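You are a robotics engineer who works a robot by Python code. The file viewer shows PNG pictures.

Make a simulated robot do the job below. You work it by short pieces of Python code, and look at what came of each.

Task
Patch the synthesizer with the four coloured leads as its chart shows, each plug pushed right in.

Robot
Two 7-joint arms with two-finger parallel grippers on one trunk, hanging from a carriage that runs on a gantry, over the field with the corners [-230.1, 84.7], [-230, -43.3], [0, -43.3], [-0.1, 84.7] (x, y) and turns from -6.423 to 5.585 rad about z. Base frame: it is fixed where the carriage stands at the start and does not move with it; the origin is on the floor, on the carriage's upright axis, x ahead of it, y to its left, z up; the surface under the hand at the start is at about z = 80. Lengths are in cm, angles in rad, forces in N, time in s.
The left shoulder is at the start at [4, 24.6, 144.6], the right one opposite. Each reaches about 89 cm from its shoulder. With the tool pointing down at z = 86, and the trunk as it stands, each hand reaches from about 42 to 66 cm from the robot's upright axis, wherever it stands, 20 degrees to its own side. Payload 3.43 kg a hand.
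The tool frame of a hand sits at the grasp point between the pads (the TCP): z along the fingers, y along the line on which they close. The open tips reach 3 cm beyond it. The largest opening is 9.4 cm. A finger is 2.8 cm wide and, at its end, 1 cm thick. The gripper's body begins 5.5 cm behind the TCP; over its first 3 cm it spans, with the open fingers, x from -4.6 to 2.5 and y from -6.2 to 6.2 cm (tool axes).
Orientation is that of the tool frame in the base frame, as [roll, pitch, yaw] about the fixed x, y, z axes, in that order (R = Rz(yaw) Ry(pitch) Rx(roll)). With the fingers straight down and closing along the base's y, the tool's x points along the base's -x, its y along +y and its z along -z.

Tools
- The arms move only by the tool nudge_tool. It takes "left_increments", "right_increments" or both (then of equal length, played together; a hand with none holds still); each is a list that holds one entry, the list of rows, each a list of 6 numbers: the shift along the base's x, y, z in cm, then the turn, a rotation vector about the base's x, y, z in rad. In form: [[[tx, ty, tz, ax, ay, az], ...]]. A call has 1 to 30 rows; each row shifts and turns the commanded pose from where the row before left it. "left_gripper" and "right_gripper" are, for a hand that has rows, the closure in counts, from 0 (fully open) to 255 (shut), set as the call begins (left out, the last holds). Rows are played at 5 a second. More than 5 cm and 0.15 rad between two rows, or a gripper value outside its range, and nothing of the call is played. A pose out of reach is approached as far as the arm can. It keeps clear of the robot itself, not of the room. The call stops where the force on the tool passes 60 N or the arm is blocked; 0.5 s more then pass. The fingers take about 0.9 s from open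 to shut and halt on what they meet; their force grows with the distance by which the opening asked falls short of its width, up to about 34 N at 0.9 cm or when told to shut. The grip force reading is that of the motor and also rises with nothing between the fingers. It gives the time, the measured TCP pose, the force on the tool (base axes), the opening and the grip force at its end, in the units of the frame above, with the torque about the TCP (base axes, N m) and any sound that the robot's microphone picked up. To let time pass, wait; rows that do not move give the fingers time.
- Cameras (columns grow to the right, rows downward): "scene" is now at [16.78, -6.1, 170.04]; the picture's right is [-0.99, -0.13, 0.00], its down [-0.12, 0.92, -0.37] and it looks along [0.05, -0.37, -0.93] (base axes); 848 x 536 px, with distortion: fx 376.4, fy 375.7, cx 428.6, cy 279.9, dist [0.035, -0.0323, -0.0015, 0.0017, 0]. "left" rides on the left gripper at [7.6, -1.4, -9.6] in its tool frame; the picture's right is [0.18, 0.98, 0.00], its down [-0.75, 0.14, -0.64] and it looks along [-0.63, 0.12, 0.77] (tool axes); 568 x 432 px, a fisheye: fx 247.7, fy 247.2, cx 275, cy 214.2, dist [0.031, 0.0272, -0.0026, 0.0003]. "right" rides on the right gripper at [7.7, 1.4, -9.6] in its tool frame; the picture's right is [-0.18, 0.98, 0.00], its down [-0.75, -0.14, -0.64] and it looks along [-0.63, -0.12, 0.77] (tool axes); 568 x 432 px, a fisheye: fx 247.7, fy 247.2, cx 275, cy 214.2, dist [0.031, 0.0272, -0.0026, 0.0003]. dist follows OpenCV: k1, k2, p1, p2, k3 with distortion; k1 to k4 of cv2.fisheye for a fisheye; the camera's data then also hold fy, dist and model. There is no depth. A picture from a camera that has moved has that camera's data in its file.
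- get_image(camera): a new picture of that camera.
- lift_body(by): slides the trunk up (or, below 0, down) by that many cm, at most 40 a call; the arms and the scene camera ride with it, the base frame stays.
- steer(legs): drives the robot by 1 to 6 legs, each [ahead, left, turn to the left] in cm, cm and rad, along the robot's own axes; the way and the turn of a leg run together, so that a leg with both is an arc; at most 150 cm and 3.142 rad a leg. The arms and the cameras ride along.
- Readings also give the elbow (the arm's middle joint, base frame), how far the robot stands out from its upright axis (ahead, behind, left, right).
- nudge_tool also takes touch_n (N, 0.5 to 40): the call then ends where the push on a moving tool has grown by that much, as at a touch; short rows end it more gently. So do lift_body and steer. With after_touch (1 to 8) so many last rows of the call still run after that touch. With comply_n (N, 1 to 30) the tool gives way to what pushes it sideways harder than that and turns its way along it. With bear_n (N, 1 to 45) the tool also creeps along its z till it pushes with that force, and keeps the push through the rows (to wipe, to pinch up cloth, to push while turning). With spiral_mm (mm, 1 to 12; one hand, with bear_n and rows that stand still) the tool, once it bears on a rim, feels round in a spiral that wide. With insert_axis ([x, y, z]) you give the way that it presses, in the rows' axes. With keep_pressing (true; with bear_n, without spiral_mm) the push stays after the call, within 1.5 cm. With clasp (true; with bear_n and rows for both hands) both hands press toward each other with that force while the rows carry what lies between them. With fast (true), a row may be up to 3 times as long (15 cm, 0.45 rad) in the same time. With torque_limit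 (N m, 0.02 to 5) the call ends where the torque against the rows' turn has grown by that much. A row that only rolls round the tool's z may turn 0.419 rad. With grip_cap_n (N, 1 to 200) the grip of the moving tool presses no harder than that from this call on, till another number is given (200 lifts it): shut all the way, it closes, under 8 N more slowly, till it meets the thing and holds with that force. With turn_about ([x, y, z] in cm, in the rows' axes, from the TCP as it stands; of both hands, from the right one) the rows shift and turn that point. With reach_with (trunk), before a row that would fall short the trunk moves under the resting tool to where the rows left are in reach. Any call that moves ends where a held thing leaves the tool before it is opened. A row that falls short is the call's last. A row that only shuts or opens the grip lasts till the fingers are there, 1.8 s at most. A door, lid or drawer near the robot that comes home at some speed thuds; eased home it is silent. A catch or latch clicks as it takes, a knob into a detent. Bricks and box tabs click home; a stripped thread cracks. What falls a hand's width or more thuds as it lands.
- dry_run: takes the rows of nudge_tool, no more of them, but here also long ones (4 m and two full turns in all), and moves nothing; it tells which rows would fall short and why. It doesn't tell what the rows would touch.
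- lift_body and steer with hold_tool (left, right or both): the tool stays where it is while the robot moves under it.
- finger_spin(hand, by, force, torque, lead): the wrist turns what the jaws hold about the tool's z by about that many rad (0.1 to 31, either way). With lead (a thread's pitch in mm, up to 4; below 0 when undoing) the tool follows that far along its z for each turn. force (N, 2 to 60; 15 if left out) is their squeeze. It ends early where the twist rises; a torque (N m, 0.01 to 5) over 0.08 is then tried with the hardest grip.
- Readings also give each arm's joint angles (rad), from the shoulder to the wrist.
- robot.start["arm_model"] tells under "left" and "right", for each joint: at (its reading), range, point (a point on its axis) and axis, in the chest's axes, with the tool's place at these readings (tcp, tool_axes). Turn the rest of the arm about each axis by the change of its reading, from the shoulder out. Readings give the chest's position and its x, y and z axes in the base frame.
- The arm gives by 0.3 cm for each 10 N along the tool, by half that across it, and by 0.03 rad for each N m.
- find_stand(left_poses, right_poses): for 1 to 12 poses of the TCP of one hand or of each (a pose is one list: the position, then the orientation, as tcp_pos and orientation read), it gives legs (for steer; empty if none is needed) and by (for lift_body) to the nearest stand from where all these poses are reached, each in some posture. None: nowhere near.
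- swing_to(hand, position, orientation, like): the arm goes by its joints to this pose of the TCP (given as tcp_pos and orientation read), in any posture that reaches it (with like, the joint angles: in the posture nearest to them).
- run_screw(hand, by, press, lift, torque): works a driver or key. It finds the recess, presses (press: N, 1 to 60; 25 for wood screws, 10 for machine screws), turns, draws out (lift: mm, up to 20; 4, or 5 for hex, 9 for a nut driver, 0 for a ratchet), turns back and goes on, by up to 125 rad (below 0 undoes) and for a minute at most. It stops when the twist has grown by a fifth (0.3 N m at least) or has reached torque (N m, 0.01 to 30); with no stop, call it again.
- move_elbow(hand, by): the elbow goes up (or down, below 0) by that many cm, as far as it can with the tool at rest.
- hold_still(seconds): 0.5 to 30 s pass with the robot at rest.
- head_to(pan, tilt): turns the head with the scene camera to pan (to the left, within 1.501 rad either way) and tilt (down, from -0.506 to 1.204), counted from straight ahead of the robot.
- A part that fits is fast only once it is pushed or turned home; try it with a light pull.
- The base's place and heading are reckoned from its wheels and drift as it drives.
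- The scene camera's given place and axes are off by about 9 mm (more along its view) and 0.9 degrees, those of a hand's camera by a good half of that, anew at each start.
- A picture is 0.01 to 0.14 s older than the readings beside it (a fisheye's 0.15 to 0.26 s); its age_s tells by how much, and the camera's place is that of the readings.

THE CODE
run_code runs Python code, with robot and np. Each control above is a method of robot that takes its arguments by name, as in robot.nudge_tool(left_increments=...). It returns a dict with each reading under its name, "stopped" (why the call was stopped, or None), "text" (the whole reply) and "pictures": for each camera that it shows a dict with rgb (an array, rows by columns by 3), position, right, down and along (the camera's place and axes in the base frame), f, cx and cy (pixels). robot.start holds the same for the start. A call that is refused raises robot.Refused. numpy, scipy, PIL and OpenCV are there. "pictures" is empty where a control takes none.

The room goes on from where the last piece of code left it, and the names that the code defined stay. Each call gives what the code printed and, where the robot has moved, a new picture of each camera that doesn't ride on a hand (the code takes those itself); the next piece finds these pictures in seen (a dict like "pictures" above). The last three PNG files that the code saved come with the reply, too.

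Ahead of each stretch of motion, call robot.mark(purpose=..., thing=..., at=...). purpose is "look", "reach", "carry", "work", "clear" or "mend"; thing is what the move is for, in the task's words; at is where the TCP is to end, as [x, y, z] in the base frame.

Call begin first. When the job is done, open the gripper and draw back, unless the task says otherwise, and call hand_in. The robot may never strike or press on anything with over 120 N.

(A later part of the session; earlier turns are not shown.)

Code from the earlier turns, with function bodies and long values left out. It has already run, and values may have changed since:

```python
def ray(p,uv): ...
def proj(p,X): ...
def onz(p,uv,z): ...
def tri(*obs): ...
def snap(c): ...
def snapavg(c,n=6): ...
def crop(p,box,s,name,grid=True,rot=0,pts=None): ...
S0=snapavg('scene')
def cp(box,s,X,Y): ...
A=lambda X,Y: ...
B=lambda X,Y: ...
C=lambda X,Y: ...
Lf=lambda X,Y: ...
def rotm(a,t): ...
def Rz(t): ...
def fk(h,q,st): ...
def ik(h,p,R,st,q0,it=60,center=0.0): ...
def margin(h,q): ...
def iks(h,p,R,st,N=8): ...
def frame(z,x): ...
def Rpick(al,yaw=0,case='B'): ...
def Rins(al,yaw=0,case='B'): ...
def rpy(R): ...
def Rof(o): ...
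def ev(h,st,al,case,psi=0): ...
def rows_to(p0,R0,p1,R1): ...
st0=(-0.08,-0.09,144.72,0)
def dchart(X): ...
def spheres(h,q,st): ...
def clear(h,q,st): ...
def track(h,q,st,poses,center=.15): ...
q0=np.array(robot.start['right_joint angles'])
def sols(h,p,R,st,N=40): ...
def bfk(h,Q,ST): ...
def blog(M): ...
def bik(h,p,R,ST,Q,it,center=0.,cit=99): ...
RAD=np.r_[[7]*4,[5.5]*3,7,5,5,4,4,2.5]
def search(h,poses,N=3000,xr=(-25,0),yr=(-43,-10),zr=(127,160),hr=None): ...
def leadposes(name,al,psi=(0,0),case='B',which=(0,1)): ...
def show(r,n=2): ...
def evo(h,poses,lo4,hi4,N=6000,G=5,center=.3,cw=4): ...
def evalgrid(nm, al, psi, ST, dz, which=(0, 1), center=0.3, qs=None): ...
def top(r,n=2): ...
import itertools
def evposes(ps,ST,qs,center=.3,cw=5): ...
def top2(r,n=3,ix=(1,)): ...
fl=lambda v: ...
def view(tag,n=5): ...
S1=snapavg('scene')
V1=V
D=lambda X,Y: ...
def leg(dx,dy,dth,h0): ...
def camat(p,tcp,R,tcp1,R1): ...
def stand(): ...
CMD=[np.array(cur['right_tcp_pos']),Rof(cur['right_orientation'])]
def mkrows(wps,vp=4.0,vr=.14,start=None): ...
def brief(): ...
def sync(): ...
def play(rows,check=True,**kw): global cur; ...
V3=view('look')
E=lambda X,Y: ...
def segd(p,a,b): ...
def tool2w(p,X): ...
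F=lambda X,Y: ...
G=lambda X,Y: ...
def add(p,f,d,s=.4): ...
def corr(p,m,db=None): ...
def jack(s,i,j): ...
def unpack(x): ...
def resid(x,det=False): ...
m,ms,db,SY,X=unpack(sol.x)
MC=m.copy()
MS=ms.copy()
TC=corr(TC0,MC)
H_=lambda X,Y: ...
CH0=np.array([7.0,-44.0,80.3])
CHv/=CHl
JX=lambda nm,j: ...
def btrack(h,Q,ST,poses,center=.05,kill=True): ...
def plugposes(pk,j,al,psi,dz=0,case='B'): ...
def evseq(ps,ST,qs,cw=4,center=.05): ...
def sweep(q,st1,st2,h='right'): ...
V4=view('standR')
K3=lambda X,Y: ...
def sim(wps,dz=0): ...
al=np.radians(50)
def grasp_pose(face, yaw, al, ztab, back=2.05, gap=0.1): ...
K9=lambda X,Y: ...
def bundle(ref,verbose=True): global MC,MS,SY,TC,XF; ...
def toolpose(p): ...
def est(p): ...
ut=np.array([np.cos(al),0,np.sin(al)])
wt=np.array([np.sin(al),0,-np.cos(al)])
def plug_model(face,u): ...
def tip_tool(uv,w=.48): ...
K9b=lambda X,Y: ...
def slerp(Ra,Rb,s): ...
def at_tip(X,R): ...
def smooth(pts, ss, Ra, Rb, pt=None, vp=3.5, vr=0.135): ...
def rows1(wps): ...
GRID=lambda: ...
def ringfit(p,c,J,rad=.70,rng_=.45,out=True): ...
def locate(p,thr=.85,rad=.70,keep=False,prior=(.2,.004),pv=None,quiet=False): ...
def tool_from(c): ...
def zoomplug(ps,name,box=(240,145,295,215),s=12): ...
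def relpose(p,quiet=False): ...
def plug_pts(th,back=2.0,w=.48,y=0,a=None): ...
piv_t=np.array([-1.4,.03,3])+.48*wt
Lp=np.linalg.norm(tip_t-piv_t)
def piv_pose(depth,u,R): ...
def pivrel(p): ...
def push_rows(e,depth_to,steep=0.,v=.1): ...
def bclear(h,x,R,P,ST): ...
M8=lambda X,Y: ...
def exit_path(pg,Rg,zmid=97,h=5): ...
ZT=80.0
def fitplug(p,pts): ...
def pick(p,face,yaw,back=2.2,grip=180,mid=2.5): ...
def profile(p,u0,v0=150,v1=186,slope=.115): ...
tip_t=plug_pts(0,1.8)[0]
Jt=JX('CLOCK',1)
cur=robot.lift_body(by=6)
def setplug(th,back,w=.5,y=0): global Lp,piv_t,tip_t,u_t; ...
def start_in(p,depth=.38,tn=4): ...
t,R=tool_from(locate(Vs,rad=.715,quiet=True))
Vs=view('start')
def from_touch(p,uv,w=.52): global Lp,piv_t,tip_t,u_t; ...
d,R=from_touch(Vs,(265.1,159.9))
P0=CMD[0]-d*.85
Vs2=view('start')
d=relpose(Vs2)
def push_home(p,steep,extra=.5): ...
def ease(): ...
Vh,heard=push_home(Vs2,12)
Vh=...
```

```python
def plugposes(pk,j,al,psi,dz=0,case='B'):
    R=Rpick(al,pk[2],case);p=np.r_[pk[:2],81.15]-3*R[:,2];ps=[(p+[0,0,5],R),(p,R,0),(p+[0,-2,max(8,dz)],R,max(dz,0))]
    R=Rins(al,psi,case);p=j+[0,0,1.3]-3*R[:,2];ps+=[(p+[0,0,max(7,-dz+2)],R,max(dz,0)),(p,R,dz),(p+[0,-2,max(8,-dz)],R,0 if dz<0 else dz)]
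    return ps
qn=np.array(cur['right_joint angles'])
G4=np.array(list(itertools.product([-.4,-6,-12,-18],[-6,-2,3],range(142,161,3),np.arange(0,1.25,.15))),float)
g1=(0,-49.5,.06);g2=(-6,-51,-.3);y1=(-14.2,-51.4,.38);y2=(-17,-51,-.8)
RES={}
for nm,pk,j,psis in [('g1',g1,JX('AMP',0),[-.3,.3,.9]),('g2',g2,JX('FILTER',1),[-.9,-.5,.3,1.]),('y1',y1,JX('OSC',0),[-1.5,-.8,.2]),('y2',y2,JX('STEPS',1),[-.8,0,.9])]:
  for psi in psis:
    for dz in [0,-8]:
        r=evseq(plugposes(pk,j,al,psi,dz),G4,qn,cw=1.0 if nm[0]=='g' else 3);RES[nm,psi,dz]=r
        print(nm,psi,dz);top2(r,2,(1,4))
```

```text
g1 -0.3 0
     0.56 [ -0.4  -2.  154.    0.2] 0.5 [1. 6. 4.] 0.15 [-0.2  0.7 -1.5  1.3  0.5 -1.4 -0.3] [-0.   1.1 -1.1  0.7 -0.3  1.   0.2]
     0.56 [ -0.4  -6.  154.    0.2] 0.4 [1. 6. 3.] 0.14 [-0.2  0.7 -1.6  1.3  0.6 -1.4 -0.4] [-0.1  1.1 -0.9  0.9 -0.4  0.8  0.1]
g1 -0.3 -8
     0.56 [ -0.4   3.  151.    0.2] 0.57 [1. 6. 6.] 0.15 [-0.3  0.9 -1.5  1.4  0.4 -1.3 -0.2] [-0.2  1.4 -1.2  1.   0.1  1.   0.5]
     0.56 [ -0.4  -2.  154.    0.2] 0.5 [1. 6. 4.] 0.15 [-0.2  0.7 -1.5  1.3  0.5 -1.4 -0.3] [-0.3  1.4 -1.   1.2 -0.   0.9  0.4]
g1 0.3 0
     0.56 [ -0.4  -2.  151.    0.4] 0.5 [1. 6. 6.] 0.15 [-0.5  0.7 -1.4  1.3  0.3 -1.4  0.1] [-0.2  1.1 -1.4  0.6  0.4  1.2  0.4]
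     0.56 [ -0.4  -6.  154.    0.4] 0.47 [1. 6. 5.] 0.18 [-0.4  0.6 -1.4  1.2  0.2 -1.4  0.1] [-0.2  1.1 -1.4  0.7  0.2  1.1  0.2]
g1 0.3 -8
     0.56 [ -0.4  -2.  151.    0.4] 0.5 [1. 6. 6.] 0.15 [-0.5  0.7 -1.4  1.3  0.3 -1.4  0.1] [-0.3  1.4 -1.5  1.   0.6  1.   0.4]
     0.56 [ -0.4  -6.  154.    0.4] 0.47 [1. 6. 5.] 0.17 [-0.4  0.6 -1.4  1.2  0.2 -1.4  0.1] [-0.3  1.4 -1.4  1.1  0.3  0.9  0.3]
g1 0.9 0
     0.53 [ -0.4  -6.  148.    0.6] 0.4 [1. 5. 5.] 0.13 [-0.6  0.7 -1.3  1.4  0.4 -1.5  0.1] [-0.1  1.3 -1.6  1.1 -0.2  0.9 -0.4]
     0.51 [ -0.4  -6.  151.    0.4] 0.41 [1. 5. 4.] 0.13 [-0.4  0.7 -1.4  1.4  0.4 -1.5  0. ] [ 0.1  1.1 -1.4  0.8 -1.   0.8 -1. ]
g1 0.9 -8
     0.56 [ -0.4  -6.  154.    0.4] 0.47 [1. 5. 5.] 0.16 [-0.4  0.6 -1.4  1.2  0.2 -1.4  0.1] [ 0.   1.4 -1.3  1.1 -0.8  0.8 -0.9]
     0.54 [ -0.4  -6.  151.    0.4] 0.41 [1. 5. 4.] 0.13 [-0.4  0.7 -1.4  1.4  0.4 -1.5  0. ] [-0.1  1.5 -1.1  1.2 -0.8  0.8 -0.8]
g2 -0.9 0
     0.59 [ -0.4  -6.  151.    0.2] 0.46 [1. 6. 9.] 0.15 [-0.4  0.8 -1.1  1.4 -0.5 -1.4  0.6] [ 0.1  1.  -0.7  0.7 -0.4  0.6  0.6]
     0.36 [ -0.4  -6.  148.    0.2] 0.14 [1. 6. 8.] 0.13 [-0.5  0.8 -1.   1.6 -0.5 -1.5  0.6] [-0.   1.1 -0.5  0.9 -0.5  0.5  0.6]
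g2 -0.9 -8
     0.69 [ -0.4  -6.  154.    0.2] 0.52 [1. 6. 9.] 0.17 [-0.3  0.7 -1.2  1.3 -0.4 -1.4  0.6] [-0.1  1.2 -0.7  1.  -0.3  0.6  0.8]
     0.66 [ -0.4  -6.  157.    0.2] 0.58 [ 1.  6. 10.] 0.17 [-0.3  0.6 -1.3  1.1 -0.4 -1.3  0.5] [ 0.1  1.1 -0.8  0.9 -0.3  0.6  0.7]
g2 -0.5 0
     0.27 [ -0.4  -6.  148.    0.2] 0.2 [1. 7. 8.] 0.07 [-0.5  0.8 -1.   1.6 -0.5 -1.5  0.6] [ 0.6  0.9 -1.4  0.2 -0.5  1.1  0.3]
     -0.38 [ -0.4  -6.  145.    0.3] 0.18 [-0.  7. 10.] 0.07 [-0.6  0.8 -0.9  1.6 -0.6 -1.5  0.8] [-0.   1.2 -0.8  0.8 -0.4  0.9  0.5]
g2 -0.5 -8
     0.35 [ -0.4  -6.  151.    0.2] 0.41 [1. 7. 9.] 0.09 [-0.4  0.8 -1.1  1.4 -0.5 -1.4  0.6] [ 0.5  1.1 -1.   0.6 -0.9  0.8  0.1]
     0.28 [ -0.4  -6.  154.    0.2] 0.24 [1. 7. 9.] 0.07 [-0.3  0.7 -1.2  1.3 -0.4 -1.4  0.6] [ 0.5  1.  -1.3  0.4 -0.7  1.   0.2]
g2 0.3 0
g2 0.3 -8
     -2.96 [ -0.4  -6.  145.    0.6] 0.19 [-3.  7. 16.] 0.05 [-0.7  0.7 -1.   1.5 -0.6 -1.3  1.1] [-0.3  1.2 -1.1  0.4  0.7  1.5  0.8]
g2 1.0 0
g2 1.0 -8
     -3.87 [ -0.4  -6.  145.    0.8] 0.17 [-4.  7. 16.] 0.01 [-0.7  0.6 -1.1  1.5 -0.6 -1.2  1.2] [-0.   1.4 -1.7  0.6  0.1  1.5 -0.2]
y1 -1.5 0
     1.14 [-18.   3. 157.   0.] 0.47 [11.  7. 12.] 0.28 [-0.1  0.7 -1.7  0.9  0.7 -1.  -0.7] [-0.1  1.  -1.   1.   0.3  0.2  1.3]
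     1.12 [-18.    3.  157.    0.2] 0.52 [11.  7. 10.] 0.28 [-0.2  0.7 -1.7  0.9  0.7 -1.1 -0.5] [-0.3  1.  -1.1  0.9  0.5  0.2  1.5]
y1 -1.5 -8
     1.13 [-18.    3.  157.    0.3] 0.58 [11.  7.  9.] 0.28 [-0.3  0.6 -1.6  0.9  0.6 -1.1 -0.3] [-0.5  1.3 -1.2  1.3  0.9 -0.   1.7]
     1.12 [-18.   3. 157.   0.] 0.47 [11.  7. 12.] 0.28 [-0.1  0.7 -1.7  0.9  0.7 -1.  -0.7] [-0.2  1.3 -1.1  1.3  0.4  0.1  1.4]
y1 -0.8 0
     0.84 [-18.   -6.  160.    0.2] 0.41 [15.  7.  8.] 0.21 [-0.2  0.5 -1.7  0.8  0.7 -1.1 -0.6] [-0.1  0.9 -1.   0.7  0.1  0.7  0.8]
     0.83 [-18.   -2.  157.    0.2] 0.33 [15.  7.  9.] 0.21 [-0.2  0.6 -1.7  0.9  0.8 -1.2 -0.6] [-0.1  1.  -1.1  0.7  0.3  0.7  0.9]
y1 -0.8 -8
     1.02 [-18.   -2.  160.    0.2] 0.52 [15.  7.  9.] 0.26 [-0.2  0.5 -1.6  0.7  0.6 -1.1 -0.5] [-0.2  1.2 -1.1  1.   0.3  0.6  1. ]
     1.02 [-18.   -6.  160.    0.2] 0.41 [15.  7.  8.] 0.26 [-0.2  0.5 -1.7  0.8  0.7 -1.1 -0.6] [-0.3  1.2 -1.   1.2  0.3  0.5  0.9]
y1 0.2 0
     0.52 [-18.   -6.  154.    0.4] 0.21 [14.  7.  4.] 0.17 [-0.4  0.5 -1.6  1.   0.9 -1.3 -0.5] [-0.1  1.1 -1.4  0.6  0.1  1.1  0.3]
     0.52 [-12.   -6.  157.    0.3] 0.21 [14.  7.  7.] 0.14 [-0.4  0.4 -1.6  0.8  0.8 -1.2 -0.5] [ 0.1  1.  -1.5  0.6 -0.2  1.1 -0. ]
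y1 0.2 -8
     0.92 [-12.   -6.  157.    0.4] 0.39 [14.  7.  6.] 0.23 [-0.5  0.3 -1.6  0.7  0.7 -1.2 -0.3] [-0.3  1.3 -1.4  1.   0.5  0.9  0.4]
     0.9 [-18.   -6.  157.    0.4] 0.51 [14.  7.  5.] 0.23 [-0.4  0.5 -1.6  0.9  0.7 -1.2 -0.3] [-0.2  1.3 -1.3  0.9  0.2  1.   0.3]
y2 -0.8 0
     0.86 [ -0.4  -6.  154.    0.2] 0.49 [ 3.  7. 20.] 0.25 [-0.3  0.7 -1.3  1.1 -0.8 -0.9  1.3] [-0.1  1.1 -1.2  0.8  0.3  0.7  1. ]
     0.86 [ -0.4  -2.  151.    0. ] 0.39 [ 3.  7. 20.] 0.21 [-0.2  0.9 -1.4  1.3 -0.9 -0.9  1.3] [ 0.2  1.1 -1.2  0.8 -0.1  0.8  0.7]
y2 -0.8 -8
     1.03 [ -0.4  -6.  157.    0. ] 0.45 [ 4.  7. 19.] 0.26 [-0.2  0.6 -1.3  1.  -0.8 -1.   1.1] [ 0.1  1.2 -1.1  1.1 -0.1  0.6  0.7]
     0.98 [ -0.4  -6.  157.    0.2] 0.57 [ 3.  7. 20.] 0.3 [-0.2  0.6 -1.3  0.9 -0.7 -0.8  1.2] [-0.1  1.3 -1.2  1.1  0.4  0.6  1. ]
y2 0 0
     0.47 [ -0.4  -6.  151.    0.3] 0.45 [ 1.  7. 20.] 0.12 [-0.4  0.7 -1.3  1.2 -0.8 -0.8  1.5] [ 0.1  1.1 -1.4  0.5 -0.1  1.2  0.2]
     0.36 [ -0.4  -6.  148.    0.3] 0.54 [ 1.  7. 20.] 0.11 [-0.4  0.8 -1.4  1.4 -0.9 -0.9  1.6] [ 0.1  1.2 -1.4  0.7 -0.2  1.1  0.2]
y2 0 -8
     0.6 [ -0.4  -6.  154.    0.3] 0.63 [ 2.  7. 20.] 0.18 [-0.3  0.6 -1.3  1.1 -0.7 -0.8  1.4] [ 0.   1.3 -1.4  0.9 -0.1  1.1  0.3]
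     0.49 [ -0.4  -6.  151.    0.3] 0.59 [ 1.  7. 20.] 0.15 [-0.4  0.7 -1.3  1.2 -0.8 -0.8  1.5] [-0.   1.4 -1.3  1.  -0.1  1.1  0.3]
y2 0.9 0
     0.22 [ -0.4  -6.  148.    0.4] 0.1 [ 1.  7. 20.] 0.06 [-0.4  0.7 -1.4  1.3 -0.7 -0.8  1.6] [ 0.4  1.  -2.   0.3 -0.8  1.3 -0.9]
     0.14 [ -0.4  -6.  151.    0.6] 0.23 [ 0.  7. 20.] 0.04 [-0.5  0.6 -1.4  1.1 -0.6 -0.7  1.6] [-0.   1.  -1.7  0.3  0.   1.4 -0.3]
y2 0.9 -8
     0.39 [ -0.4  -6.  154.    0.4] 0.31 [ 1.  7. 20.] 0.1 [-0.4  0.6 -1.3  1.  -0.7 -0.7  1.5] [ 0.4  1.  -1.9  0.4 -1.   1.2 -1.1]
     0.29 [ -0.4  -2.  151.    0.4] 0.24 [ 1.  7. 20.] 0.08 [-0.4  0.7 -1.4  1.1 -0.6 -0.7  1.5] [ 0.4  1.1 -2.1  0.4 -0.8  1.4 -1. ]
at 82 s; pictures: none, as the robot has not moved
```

```python
def overlay(p,q,st,box,name,s=7):
    c=corr(p,MS);x,R,P,Ax=fk('right',np.array(q),st);pts=[]
    for X,r in[(P[4],7),(P[5],5),(P[6],5)]:
        d=X-c['position'];d/=np.linalg.norm(d);a=np.cross(d,[1,0,0]);a/=np.linalg.norm(a);b=np.cross(d,a)
        pts+=[X]+[X+r*(np.cos(t)*a+np.sin(t)*b) for t in np.linspace(0,6.28,30)]
    crop(p,box,s,name,pts=proj(c,pts))
overlay(S1,[0.138,1.548,-1.065,1.576,-1.213,-0.461,1.002],st0,(380,40,540,190),'a.png')
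overlay(S0,q0,st0,(230,20,420,270),'b.png',5)
for ad in[50,45,42,38]:
  for yw in[.06,.16]:
    r=evseq(plugposes((0.1,-49.3,yw),JX('AMP',0),np.radians(ad),0),np.array([[-.4,-6,152,.22]]),qn);print(ad,yw,r['cc'],r['mm'],r['sv'],r['H'][1,0].round(2),fk('right',r['H'][1,0],[-.4,-6,152,.22])[2][3:6].round(1).tolist())
cv1=corr(V1,MC,np.array([-.02,-.26,.002]));cv3=corr(V3,MC,np.array([.02,-.45,.004]))
print('chart top-left',tri((cv3,E(344,703)),(corr(S0,MS,np.array([-.02,-.26,.002])),B(945,822)),(corr(V4,MC),K3(1481,428))))
N8=lambda X,Y:cp((430,95),8,X,Y)
for a,b in[((70,1030),(240,1152)),((162,671),(350,783)),((358,268),(535,350)),((428,104),(570,258))]:
    a=onz(cv1,N8(*a),80.62);b=onz(cv1,N8(*b),80.62);d=a-b;print('face',a-1.35*d/np.linalg.norm(d),np.arctan2(d[0],-d[1]),np.linalg.norm(d))
```

```text
50 0.06 [[0.454 5.905 2.192]] [0.359] [0.119] [-0.27  0.7  -1.57  1.34  0.66 -1.49 -0.36] [[5.9, -49.6, 125.0], [-3.4, -36.8, 101.3], [-0.9, -32.5, 95.3]]
50 0.16 [[1.383 6.756 1.238]] [0.1] [0.119] [-0.28  0.62 -1.65  1.24  1.03 -1.44 -0.7 ] [[4.5, -47.8, 123.9], [-7.0, -36.4, 100.5], [-2.6, -32.7, 95.3]]
45 0.06 [[0.546 5.926 3.812]] [0.462] [0.124] [-0.29  0.76 -1.54  1.42  0.59 -1.4  -0.31] [[6.2, -51.4, 126.4], [-2.9, -38.2, 102.8], [-0.8, -33.8, 96.7]]
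45 0.16 [[1.368 6.85  3.848]] [0.16] [0.124] [-0.3   0.71 -1.61  1.34  0.92 -1.36 -0.61] [[5.0, -50.1, 125.4], [-6.2, -37.9, 102.3], [-2.4, -33.9, 96.7]]
42 0.06 [[0.686 5.968 4.828]] [0.528] [0.137] [-0.3   0.8  -1.53  1.46  0.54 -1.35 -0.26] [[6.5, -52.3, 127.2], [-2.5, -39.1, 103.7], [-0.8, -34.6, 97.5]]
42 0.16 [[1.428 6.866 5.413]] [0.244] [0.119] [-0.3   0.75 -1.6   1.4   0.83 -1.32 -0.54] [[5.5, -51.3, 126.4], [-5.5, -38.9, 103.3], [-2.2, -34.8, 97.5]]
38 0.06 [[0.966 6.056 6.233]] [0.423] [0.109] [-0.3   0.85 -1.52  1.51  0.47 -1.28 -0.19] [[7.1, -53.5, 128.3], [-1.9, -40.3, 104.8], [-0.7, -35.8, 98.5]]
38 0.16 [[1.591 6.912 7.072]] [0.386] [0.109] [-0.3   0.82 -1.6   1.47  0.71 -1.26 -0.43] [[6.4, -52.8, 127.7], [-4.5, -40.2, 104.5], [-2.1, -35.9, 98.5]]
chart top-left (array([  7.466, -28.157, 106.983]), [0.23, 0.17, 0.28])
face [ -0.113 -50.71   80.62 ] 0.04460060288518638 4.025868742632088
face [ -6.194 -52.367  80.62 ] 0.153922461719438 4.228882514258215
face [-15.23  -52.315  80.62 ] 0.30690217923314145 4.152544599497361
face [-18.676 -52.248  80.62 ] -0.1427623053232687 3.963099296975179
at 82 s; pictures: a.png, b.png
```

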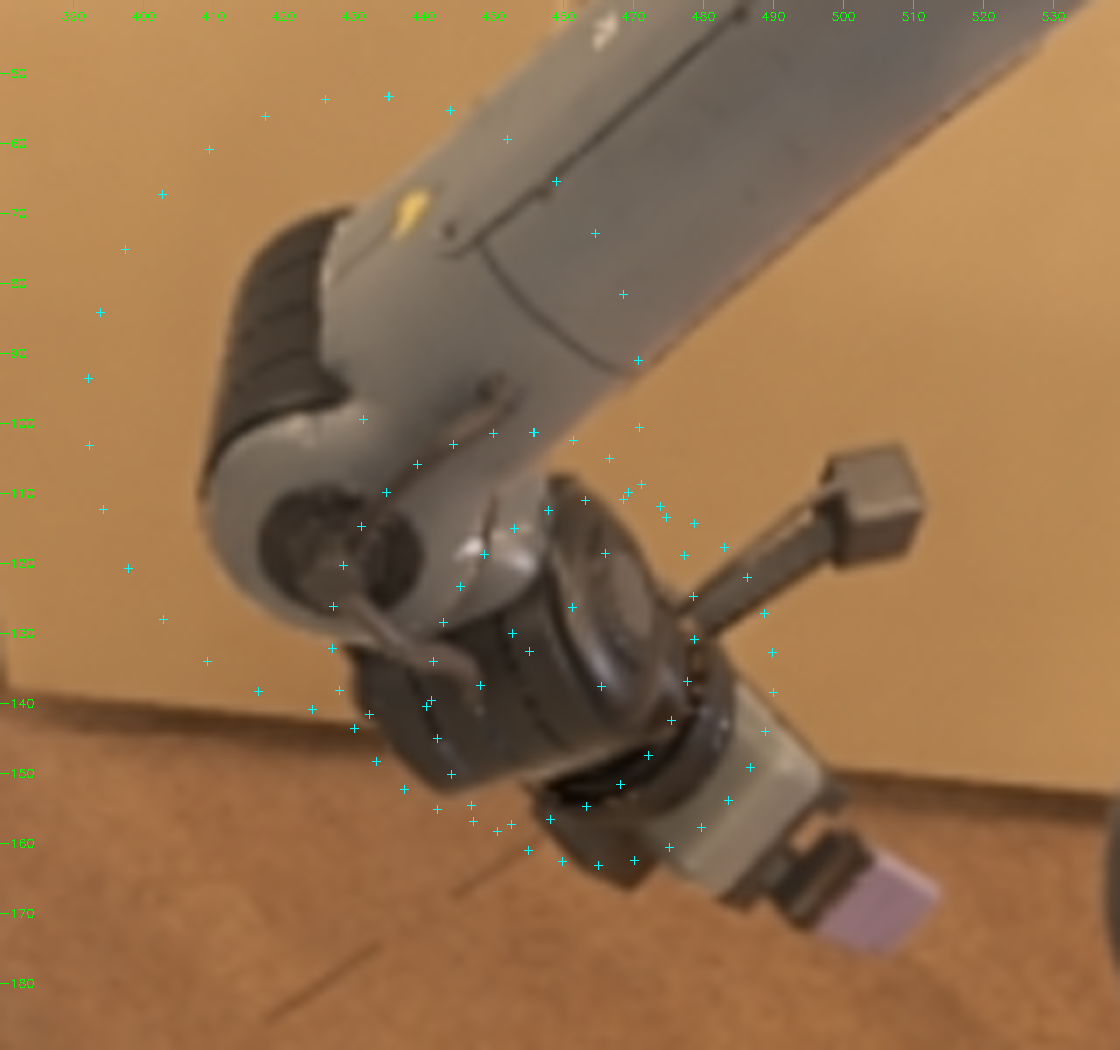

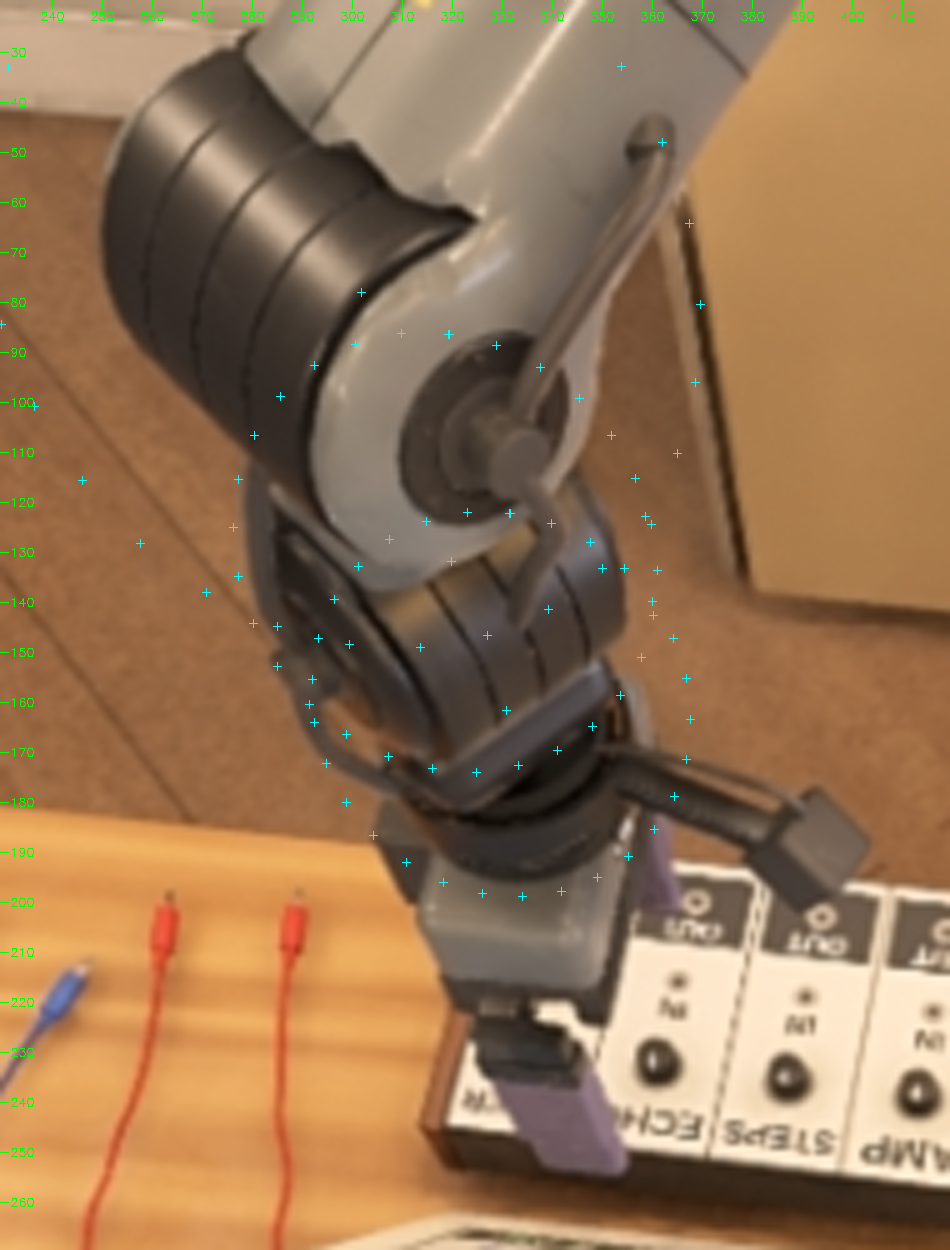

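```python
for uv in[(419,323),(108,339),(398,269),(126,293)]:
    o,d=ray(TC,uv);print('rail corner',o+d*(2.5-o[0])/d[0])
GB=np.array([[x,y,z] for x in(-4.6,-1,2.5) for y in(-5.3,5.3) for z in(-5.5,-8.5,-11.5)])
RAD[10:12]=0
_bc2=bclear
def bclear(h,x,R,P,ST):
    c=_bc2(h,x,R,P,ST);X=x[:,None]+np.einsum('nij,kj->nki',R,GB)
    c[:,0]=np.minimum(c[:,0],dchart(X.reshape(-1,3)).reshape(len(x),-1).min(1));return c
def setal(a):
    global al,ut,wt
    al=np.radians(a);ut=np.array([np.cos(al),0,np.sin(al)]);wt=np.array([np.sin(al),0,-np.cos(al)])
setal(47)
pg,Rg=grasp_pose([-.1,-50.7,80.6],.08,al,ZT,2.3);c0,out,c1=exit_path(pg,Rg)
Ro=CMD[1].copy();po=out-Ro@[0,0,3]
robot.mark(purpose='clear',thing='red plug in CLOCK OUT',at=fl(po))
play([[0]*6],right_gripper=165,check=False)
play(mkrows([(po,Ro,2)]))
Vr=view('rel_CLo');crop(Vr,(0,60,400,280),4,'a.png',rot=2,grid=False)
robot.mark(purpose='reach',thing='green lead, first plug',at=fl(pg))
cur=robot.lift_body(by=8.5);sync();brief()
Vr2=view('up_CLo');crop(Vr2,(0,0,568,300),3,'b.png',rot=2,grid=False)
st2=[-.6,-5.8,152.2,.22];c=sweep(np.array(cur['right_joint angles']),stand(),st2);c2=sweep(np.array(cur['left_joint angles']),stand(),st2,'left');print(c,c2)
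assert c[0][0]>5 and c2[0][0]>5 and c2[1]>5
b=cur['robot x, y, heading'];cur=robot.steer(legs=[leg(-.5-b[0],-5.8-b[1],.22-b[2],b[2])]);sync();brief()
Vr3=view('standG');crop(Vr3,(0,0,568,432),2.5,'c.png',rot=2,grid=False,pts=proj(corr(Vr3,MC),GRID()))
```

```text
rail corner [ 2.5    4.72  -7.604]
rail corner [ 2.5   -4.601 -7.626]
rail corner [ 2.5    4.692 -5.809]
rail corner [ 2.5   -4.604 -5.765]
t 83.1 tcp [20.82, -61.01, 89.22] rpy [-3.136, 0.486, -0.618] F [1.0, -0.6, 0.8] T [-0.02, 0.0, -0.03] open 3.35 grip 0.1 
 q [-0.349, 1.386, -1.913, 1.271, 0.623, 0.543, -0.136] elb [36.7, -49.5, 135.47] chest [-0.41, -5.73, 143.68] base [0.01, -5.58, 0.71] stop None
  >> right joints allow a turn about the tool's z of: [3.316, -2.967]
t 84.1 tcp [23.56, -62.85, 91.58] rpy [-3.136, 0.486, -0.618] F [0.1, 0.1, -0.6] T [-0.01, 0.04, 0.0] open 3.35 grip 0.2 
 q [-0.367, 1.436, -1.902, 1.237, 0.66, 0.614, -0.094] elb [37.28, -49.29, 137.09] chest [-0.42, -5.73, 143.68] base [0.01, -5.58, 0.71] stop None
  >> right joints allow a turn about the tool's z of: [3.142, -3.142]
t 85.7 tcp [23.49, -62.87, 99.82] rpy [-3.139, 0.489, -0.62] F [-0.1, -0.4, -0.4] T [0.01, -0.02, 0.0] open 3.35 grip 0.0 
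 q [-0.356, 1.436, -1.916, 1.239, 0.663, 0.613, -0.094] elb [37.8, -49.51, 145.67] chest [-0.41, -5.74, 152.0] base [0.01, -5.58, 0.71] stop None
(array([25.2, 19.2, 26.2]), np.float64(20.1), np.float64(97.2), array([ -6.2, -67.5, 100. ])) (array([27.8, 39.8,  9.5]), np.float64(24.0), np.float64(116.9), array([ 51. ,  -0.8, 120.1]))
t 87.7 tcp [-6.36, -67.7, 99.91] rpy [-3.138, 0.486, -1.102] F [0.4, 0.1, 0.1] T [-0.02, 0.0, -0.02] open 3.35 grip 0.1 
 q [-0.356, 1.436, -1.916, 1.241, 0.663, 0.613, -0.094] elb [12.09, -62.16, 145.47] chest [-0.86, -6.0, 152.03] base [-0.82, -6.08, 0.222] stop None
at 88 s; pictures: scene, a.png, b.png, c.png
```

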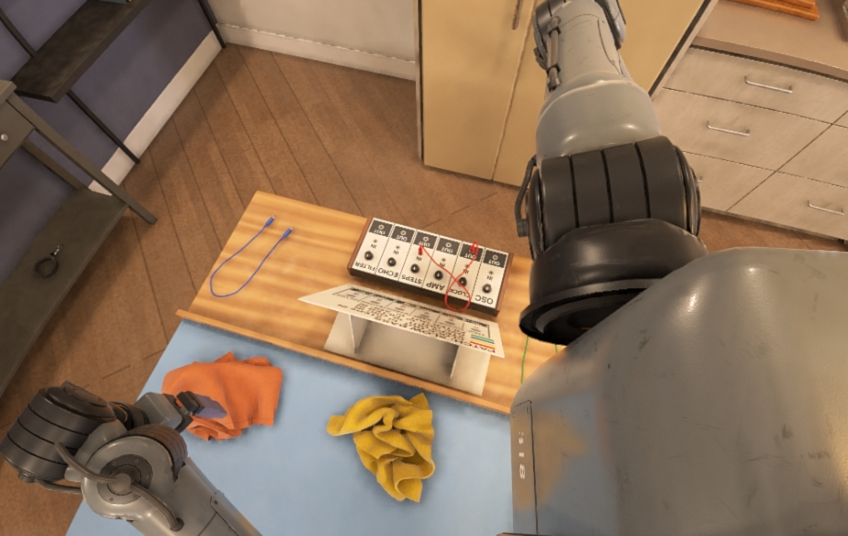

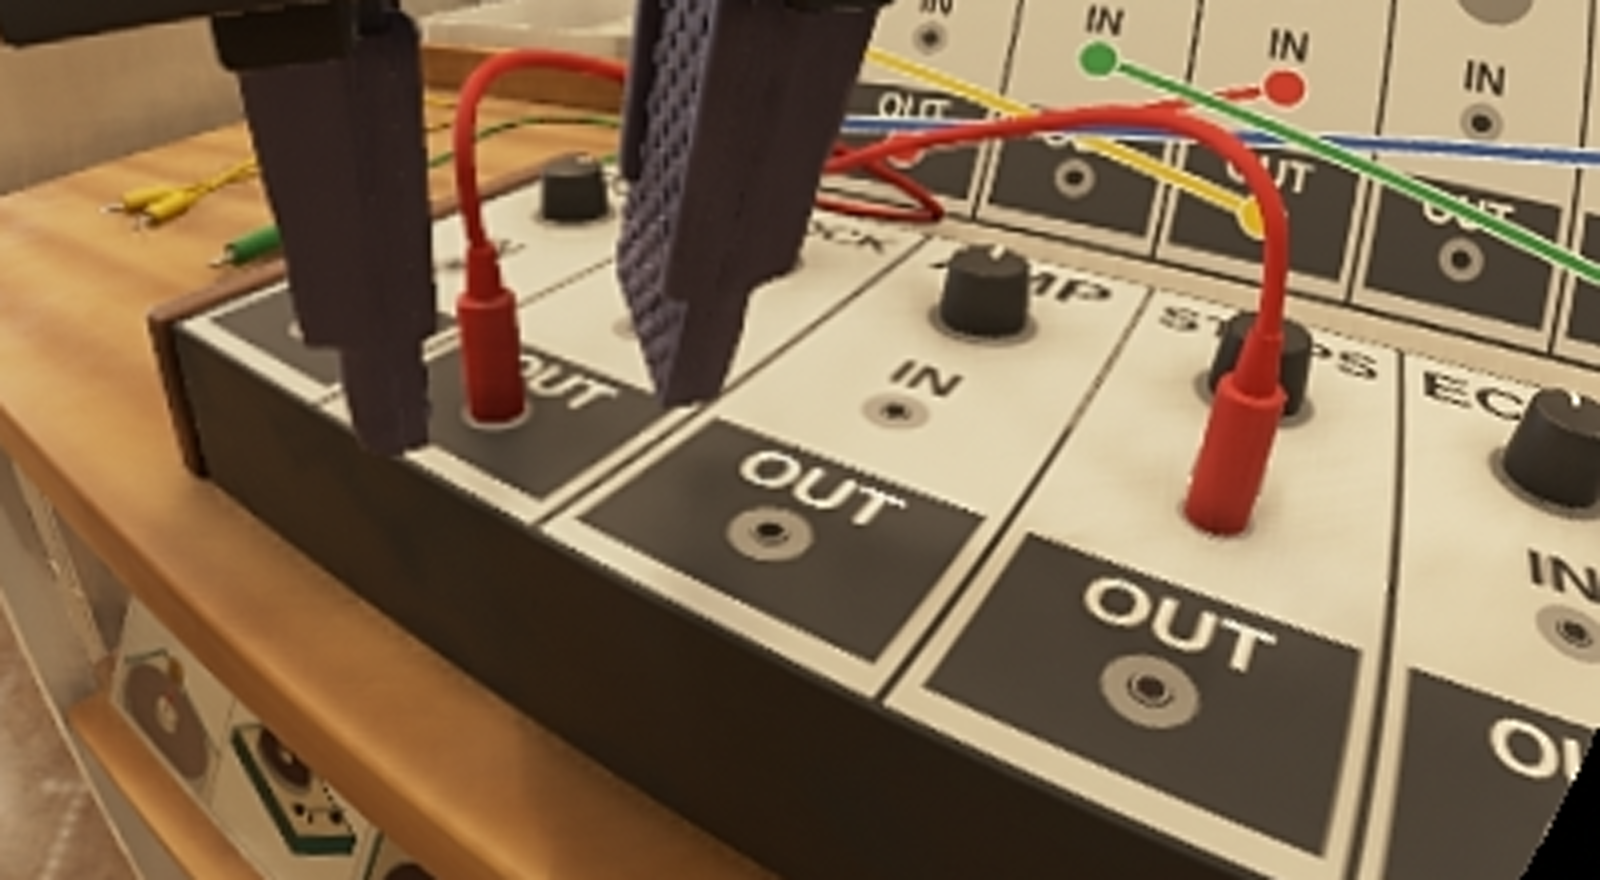

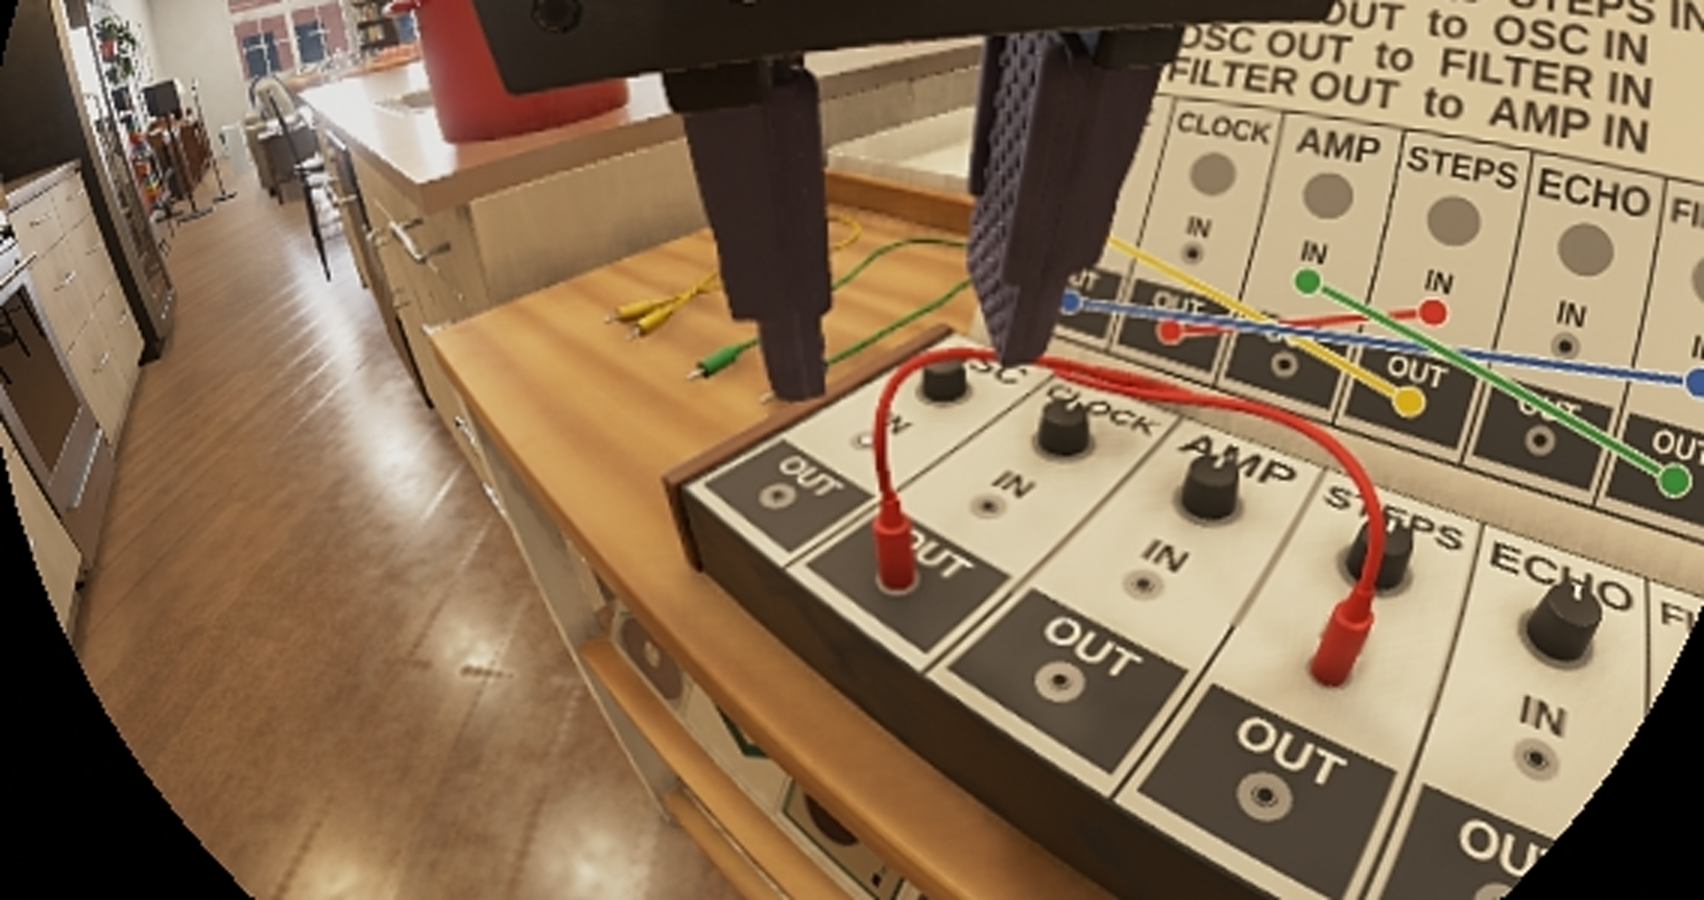

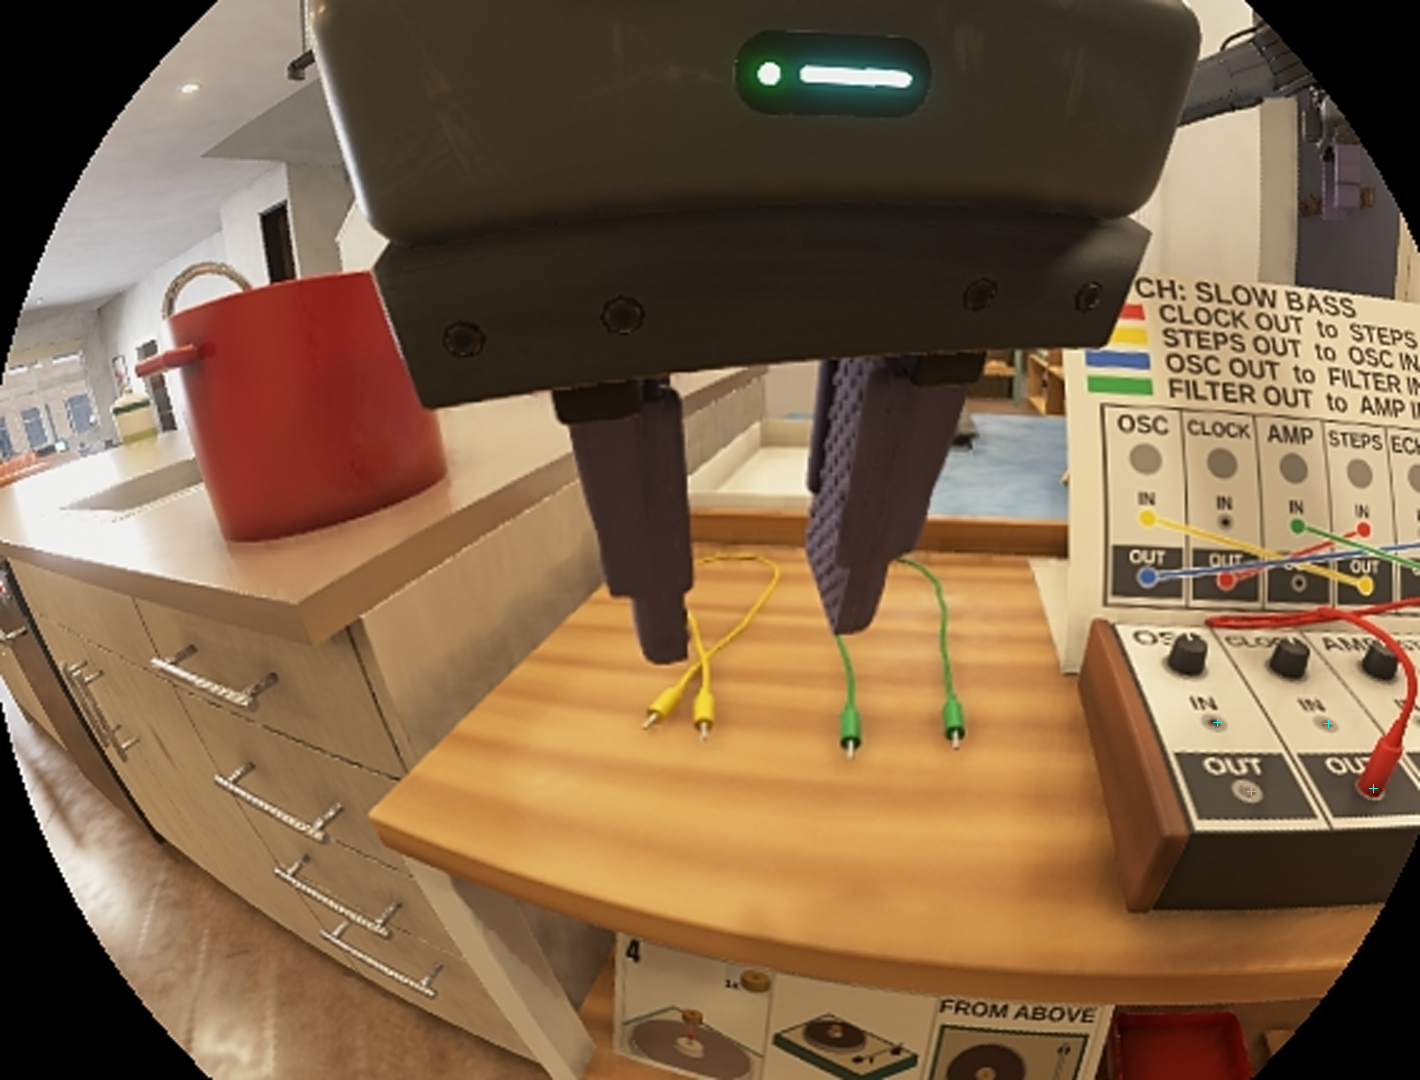

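```python
CMD[0],CMD[1]=est(Vr3);FT=np.array([0,0,3.])
c0=CMD[0]+CMD[1]@FT;c1=pg+Rg@FT+[0,0,4.5]
wps=smooth([c0,[-3,-56,92],c1],[0,.7,1],CMD[1],Rg,FT)
ok,cc=sim(wps+[(pg,Rg)]);t=robot.dry_run(right_increments=[rows1(wps+[(pg,Rg)])])['text'];print(t)
assert ok and cc.min()>1.5 and 'every' in t
play(rows1(wps)+[[0]*6])
Vp=view('pre_g1');crop(Vp,(200,130,340,270),9,'c.png');print(CMD[0],toolpose(Vp)[0]);locate(Vp,rad=.715)
crop(Vp,(0,0,568,432),2.5,'a.png',pts=proj(corr(Vp,MC),GRID()+[CH0+CHv*s for s in(0,3,6,9)]))
```

```text
sim ok True margin [0.46] clear chart/table/self [[2.7 6.9 3.9]] sv [0.15] q [-0.3   0.71 -1.55  1.36  0.75 -1.42 -0.46]
every row is in reach
t 90.5 tcp [-0.45, -47.04, 87.45] rpy [-3.138, -0.818, -1.491] F [0.8, -1.1, 0.4] T [0.03, 0.02, 0.0] open 3.35 grip 0.1 
 q [-0.173, 0.813, -1.775, 1.557, 0.85, -1.545, -0.422] elb [8.38, -52.07, 126.93] chest [-0.86, -5.98, 152.03] base [-0.82, -6.09, 0.222] stop None
  >> right joints allow a turn about the tool's z of: [4.189, -4.712]
[ -0.383 -47.172  87.67 ] [ -0.328 -47.11   87.634]
rings [('OSi', 0.98), ('OSo', 0.99), ('CLi', 0.97), ('AMi', 0.97), ('AMo', 0.97)] rms 0.05 shift [ 0.01  -0.158  0.136] [0.002 0.001 0.   ]
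at 90 s; pictures: scene, c.png, a.png
```

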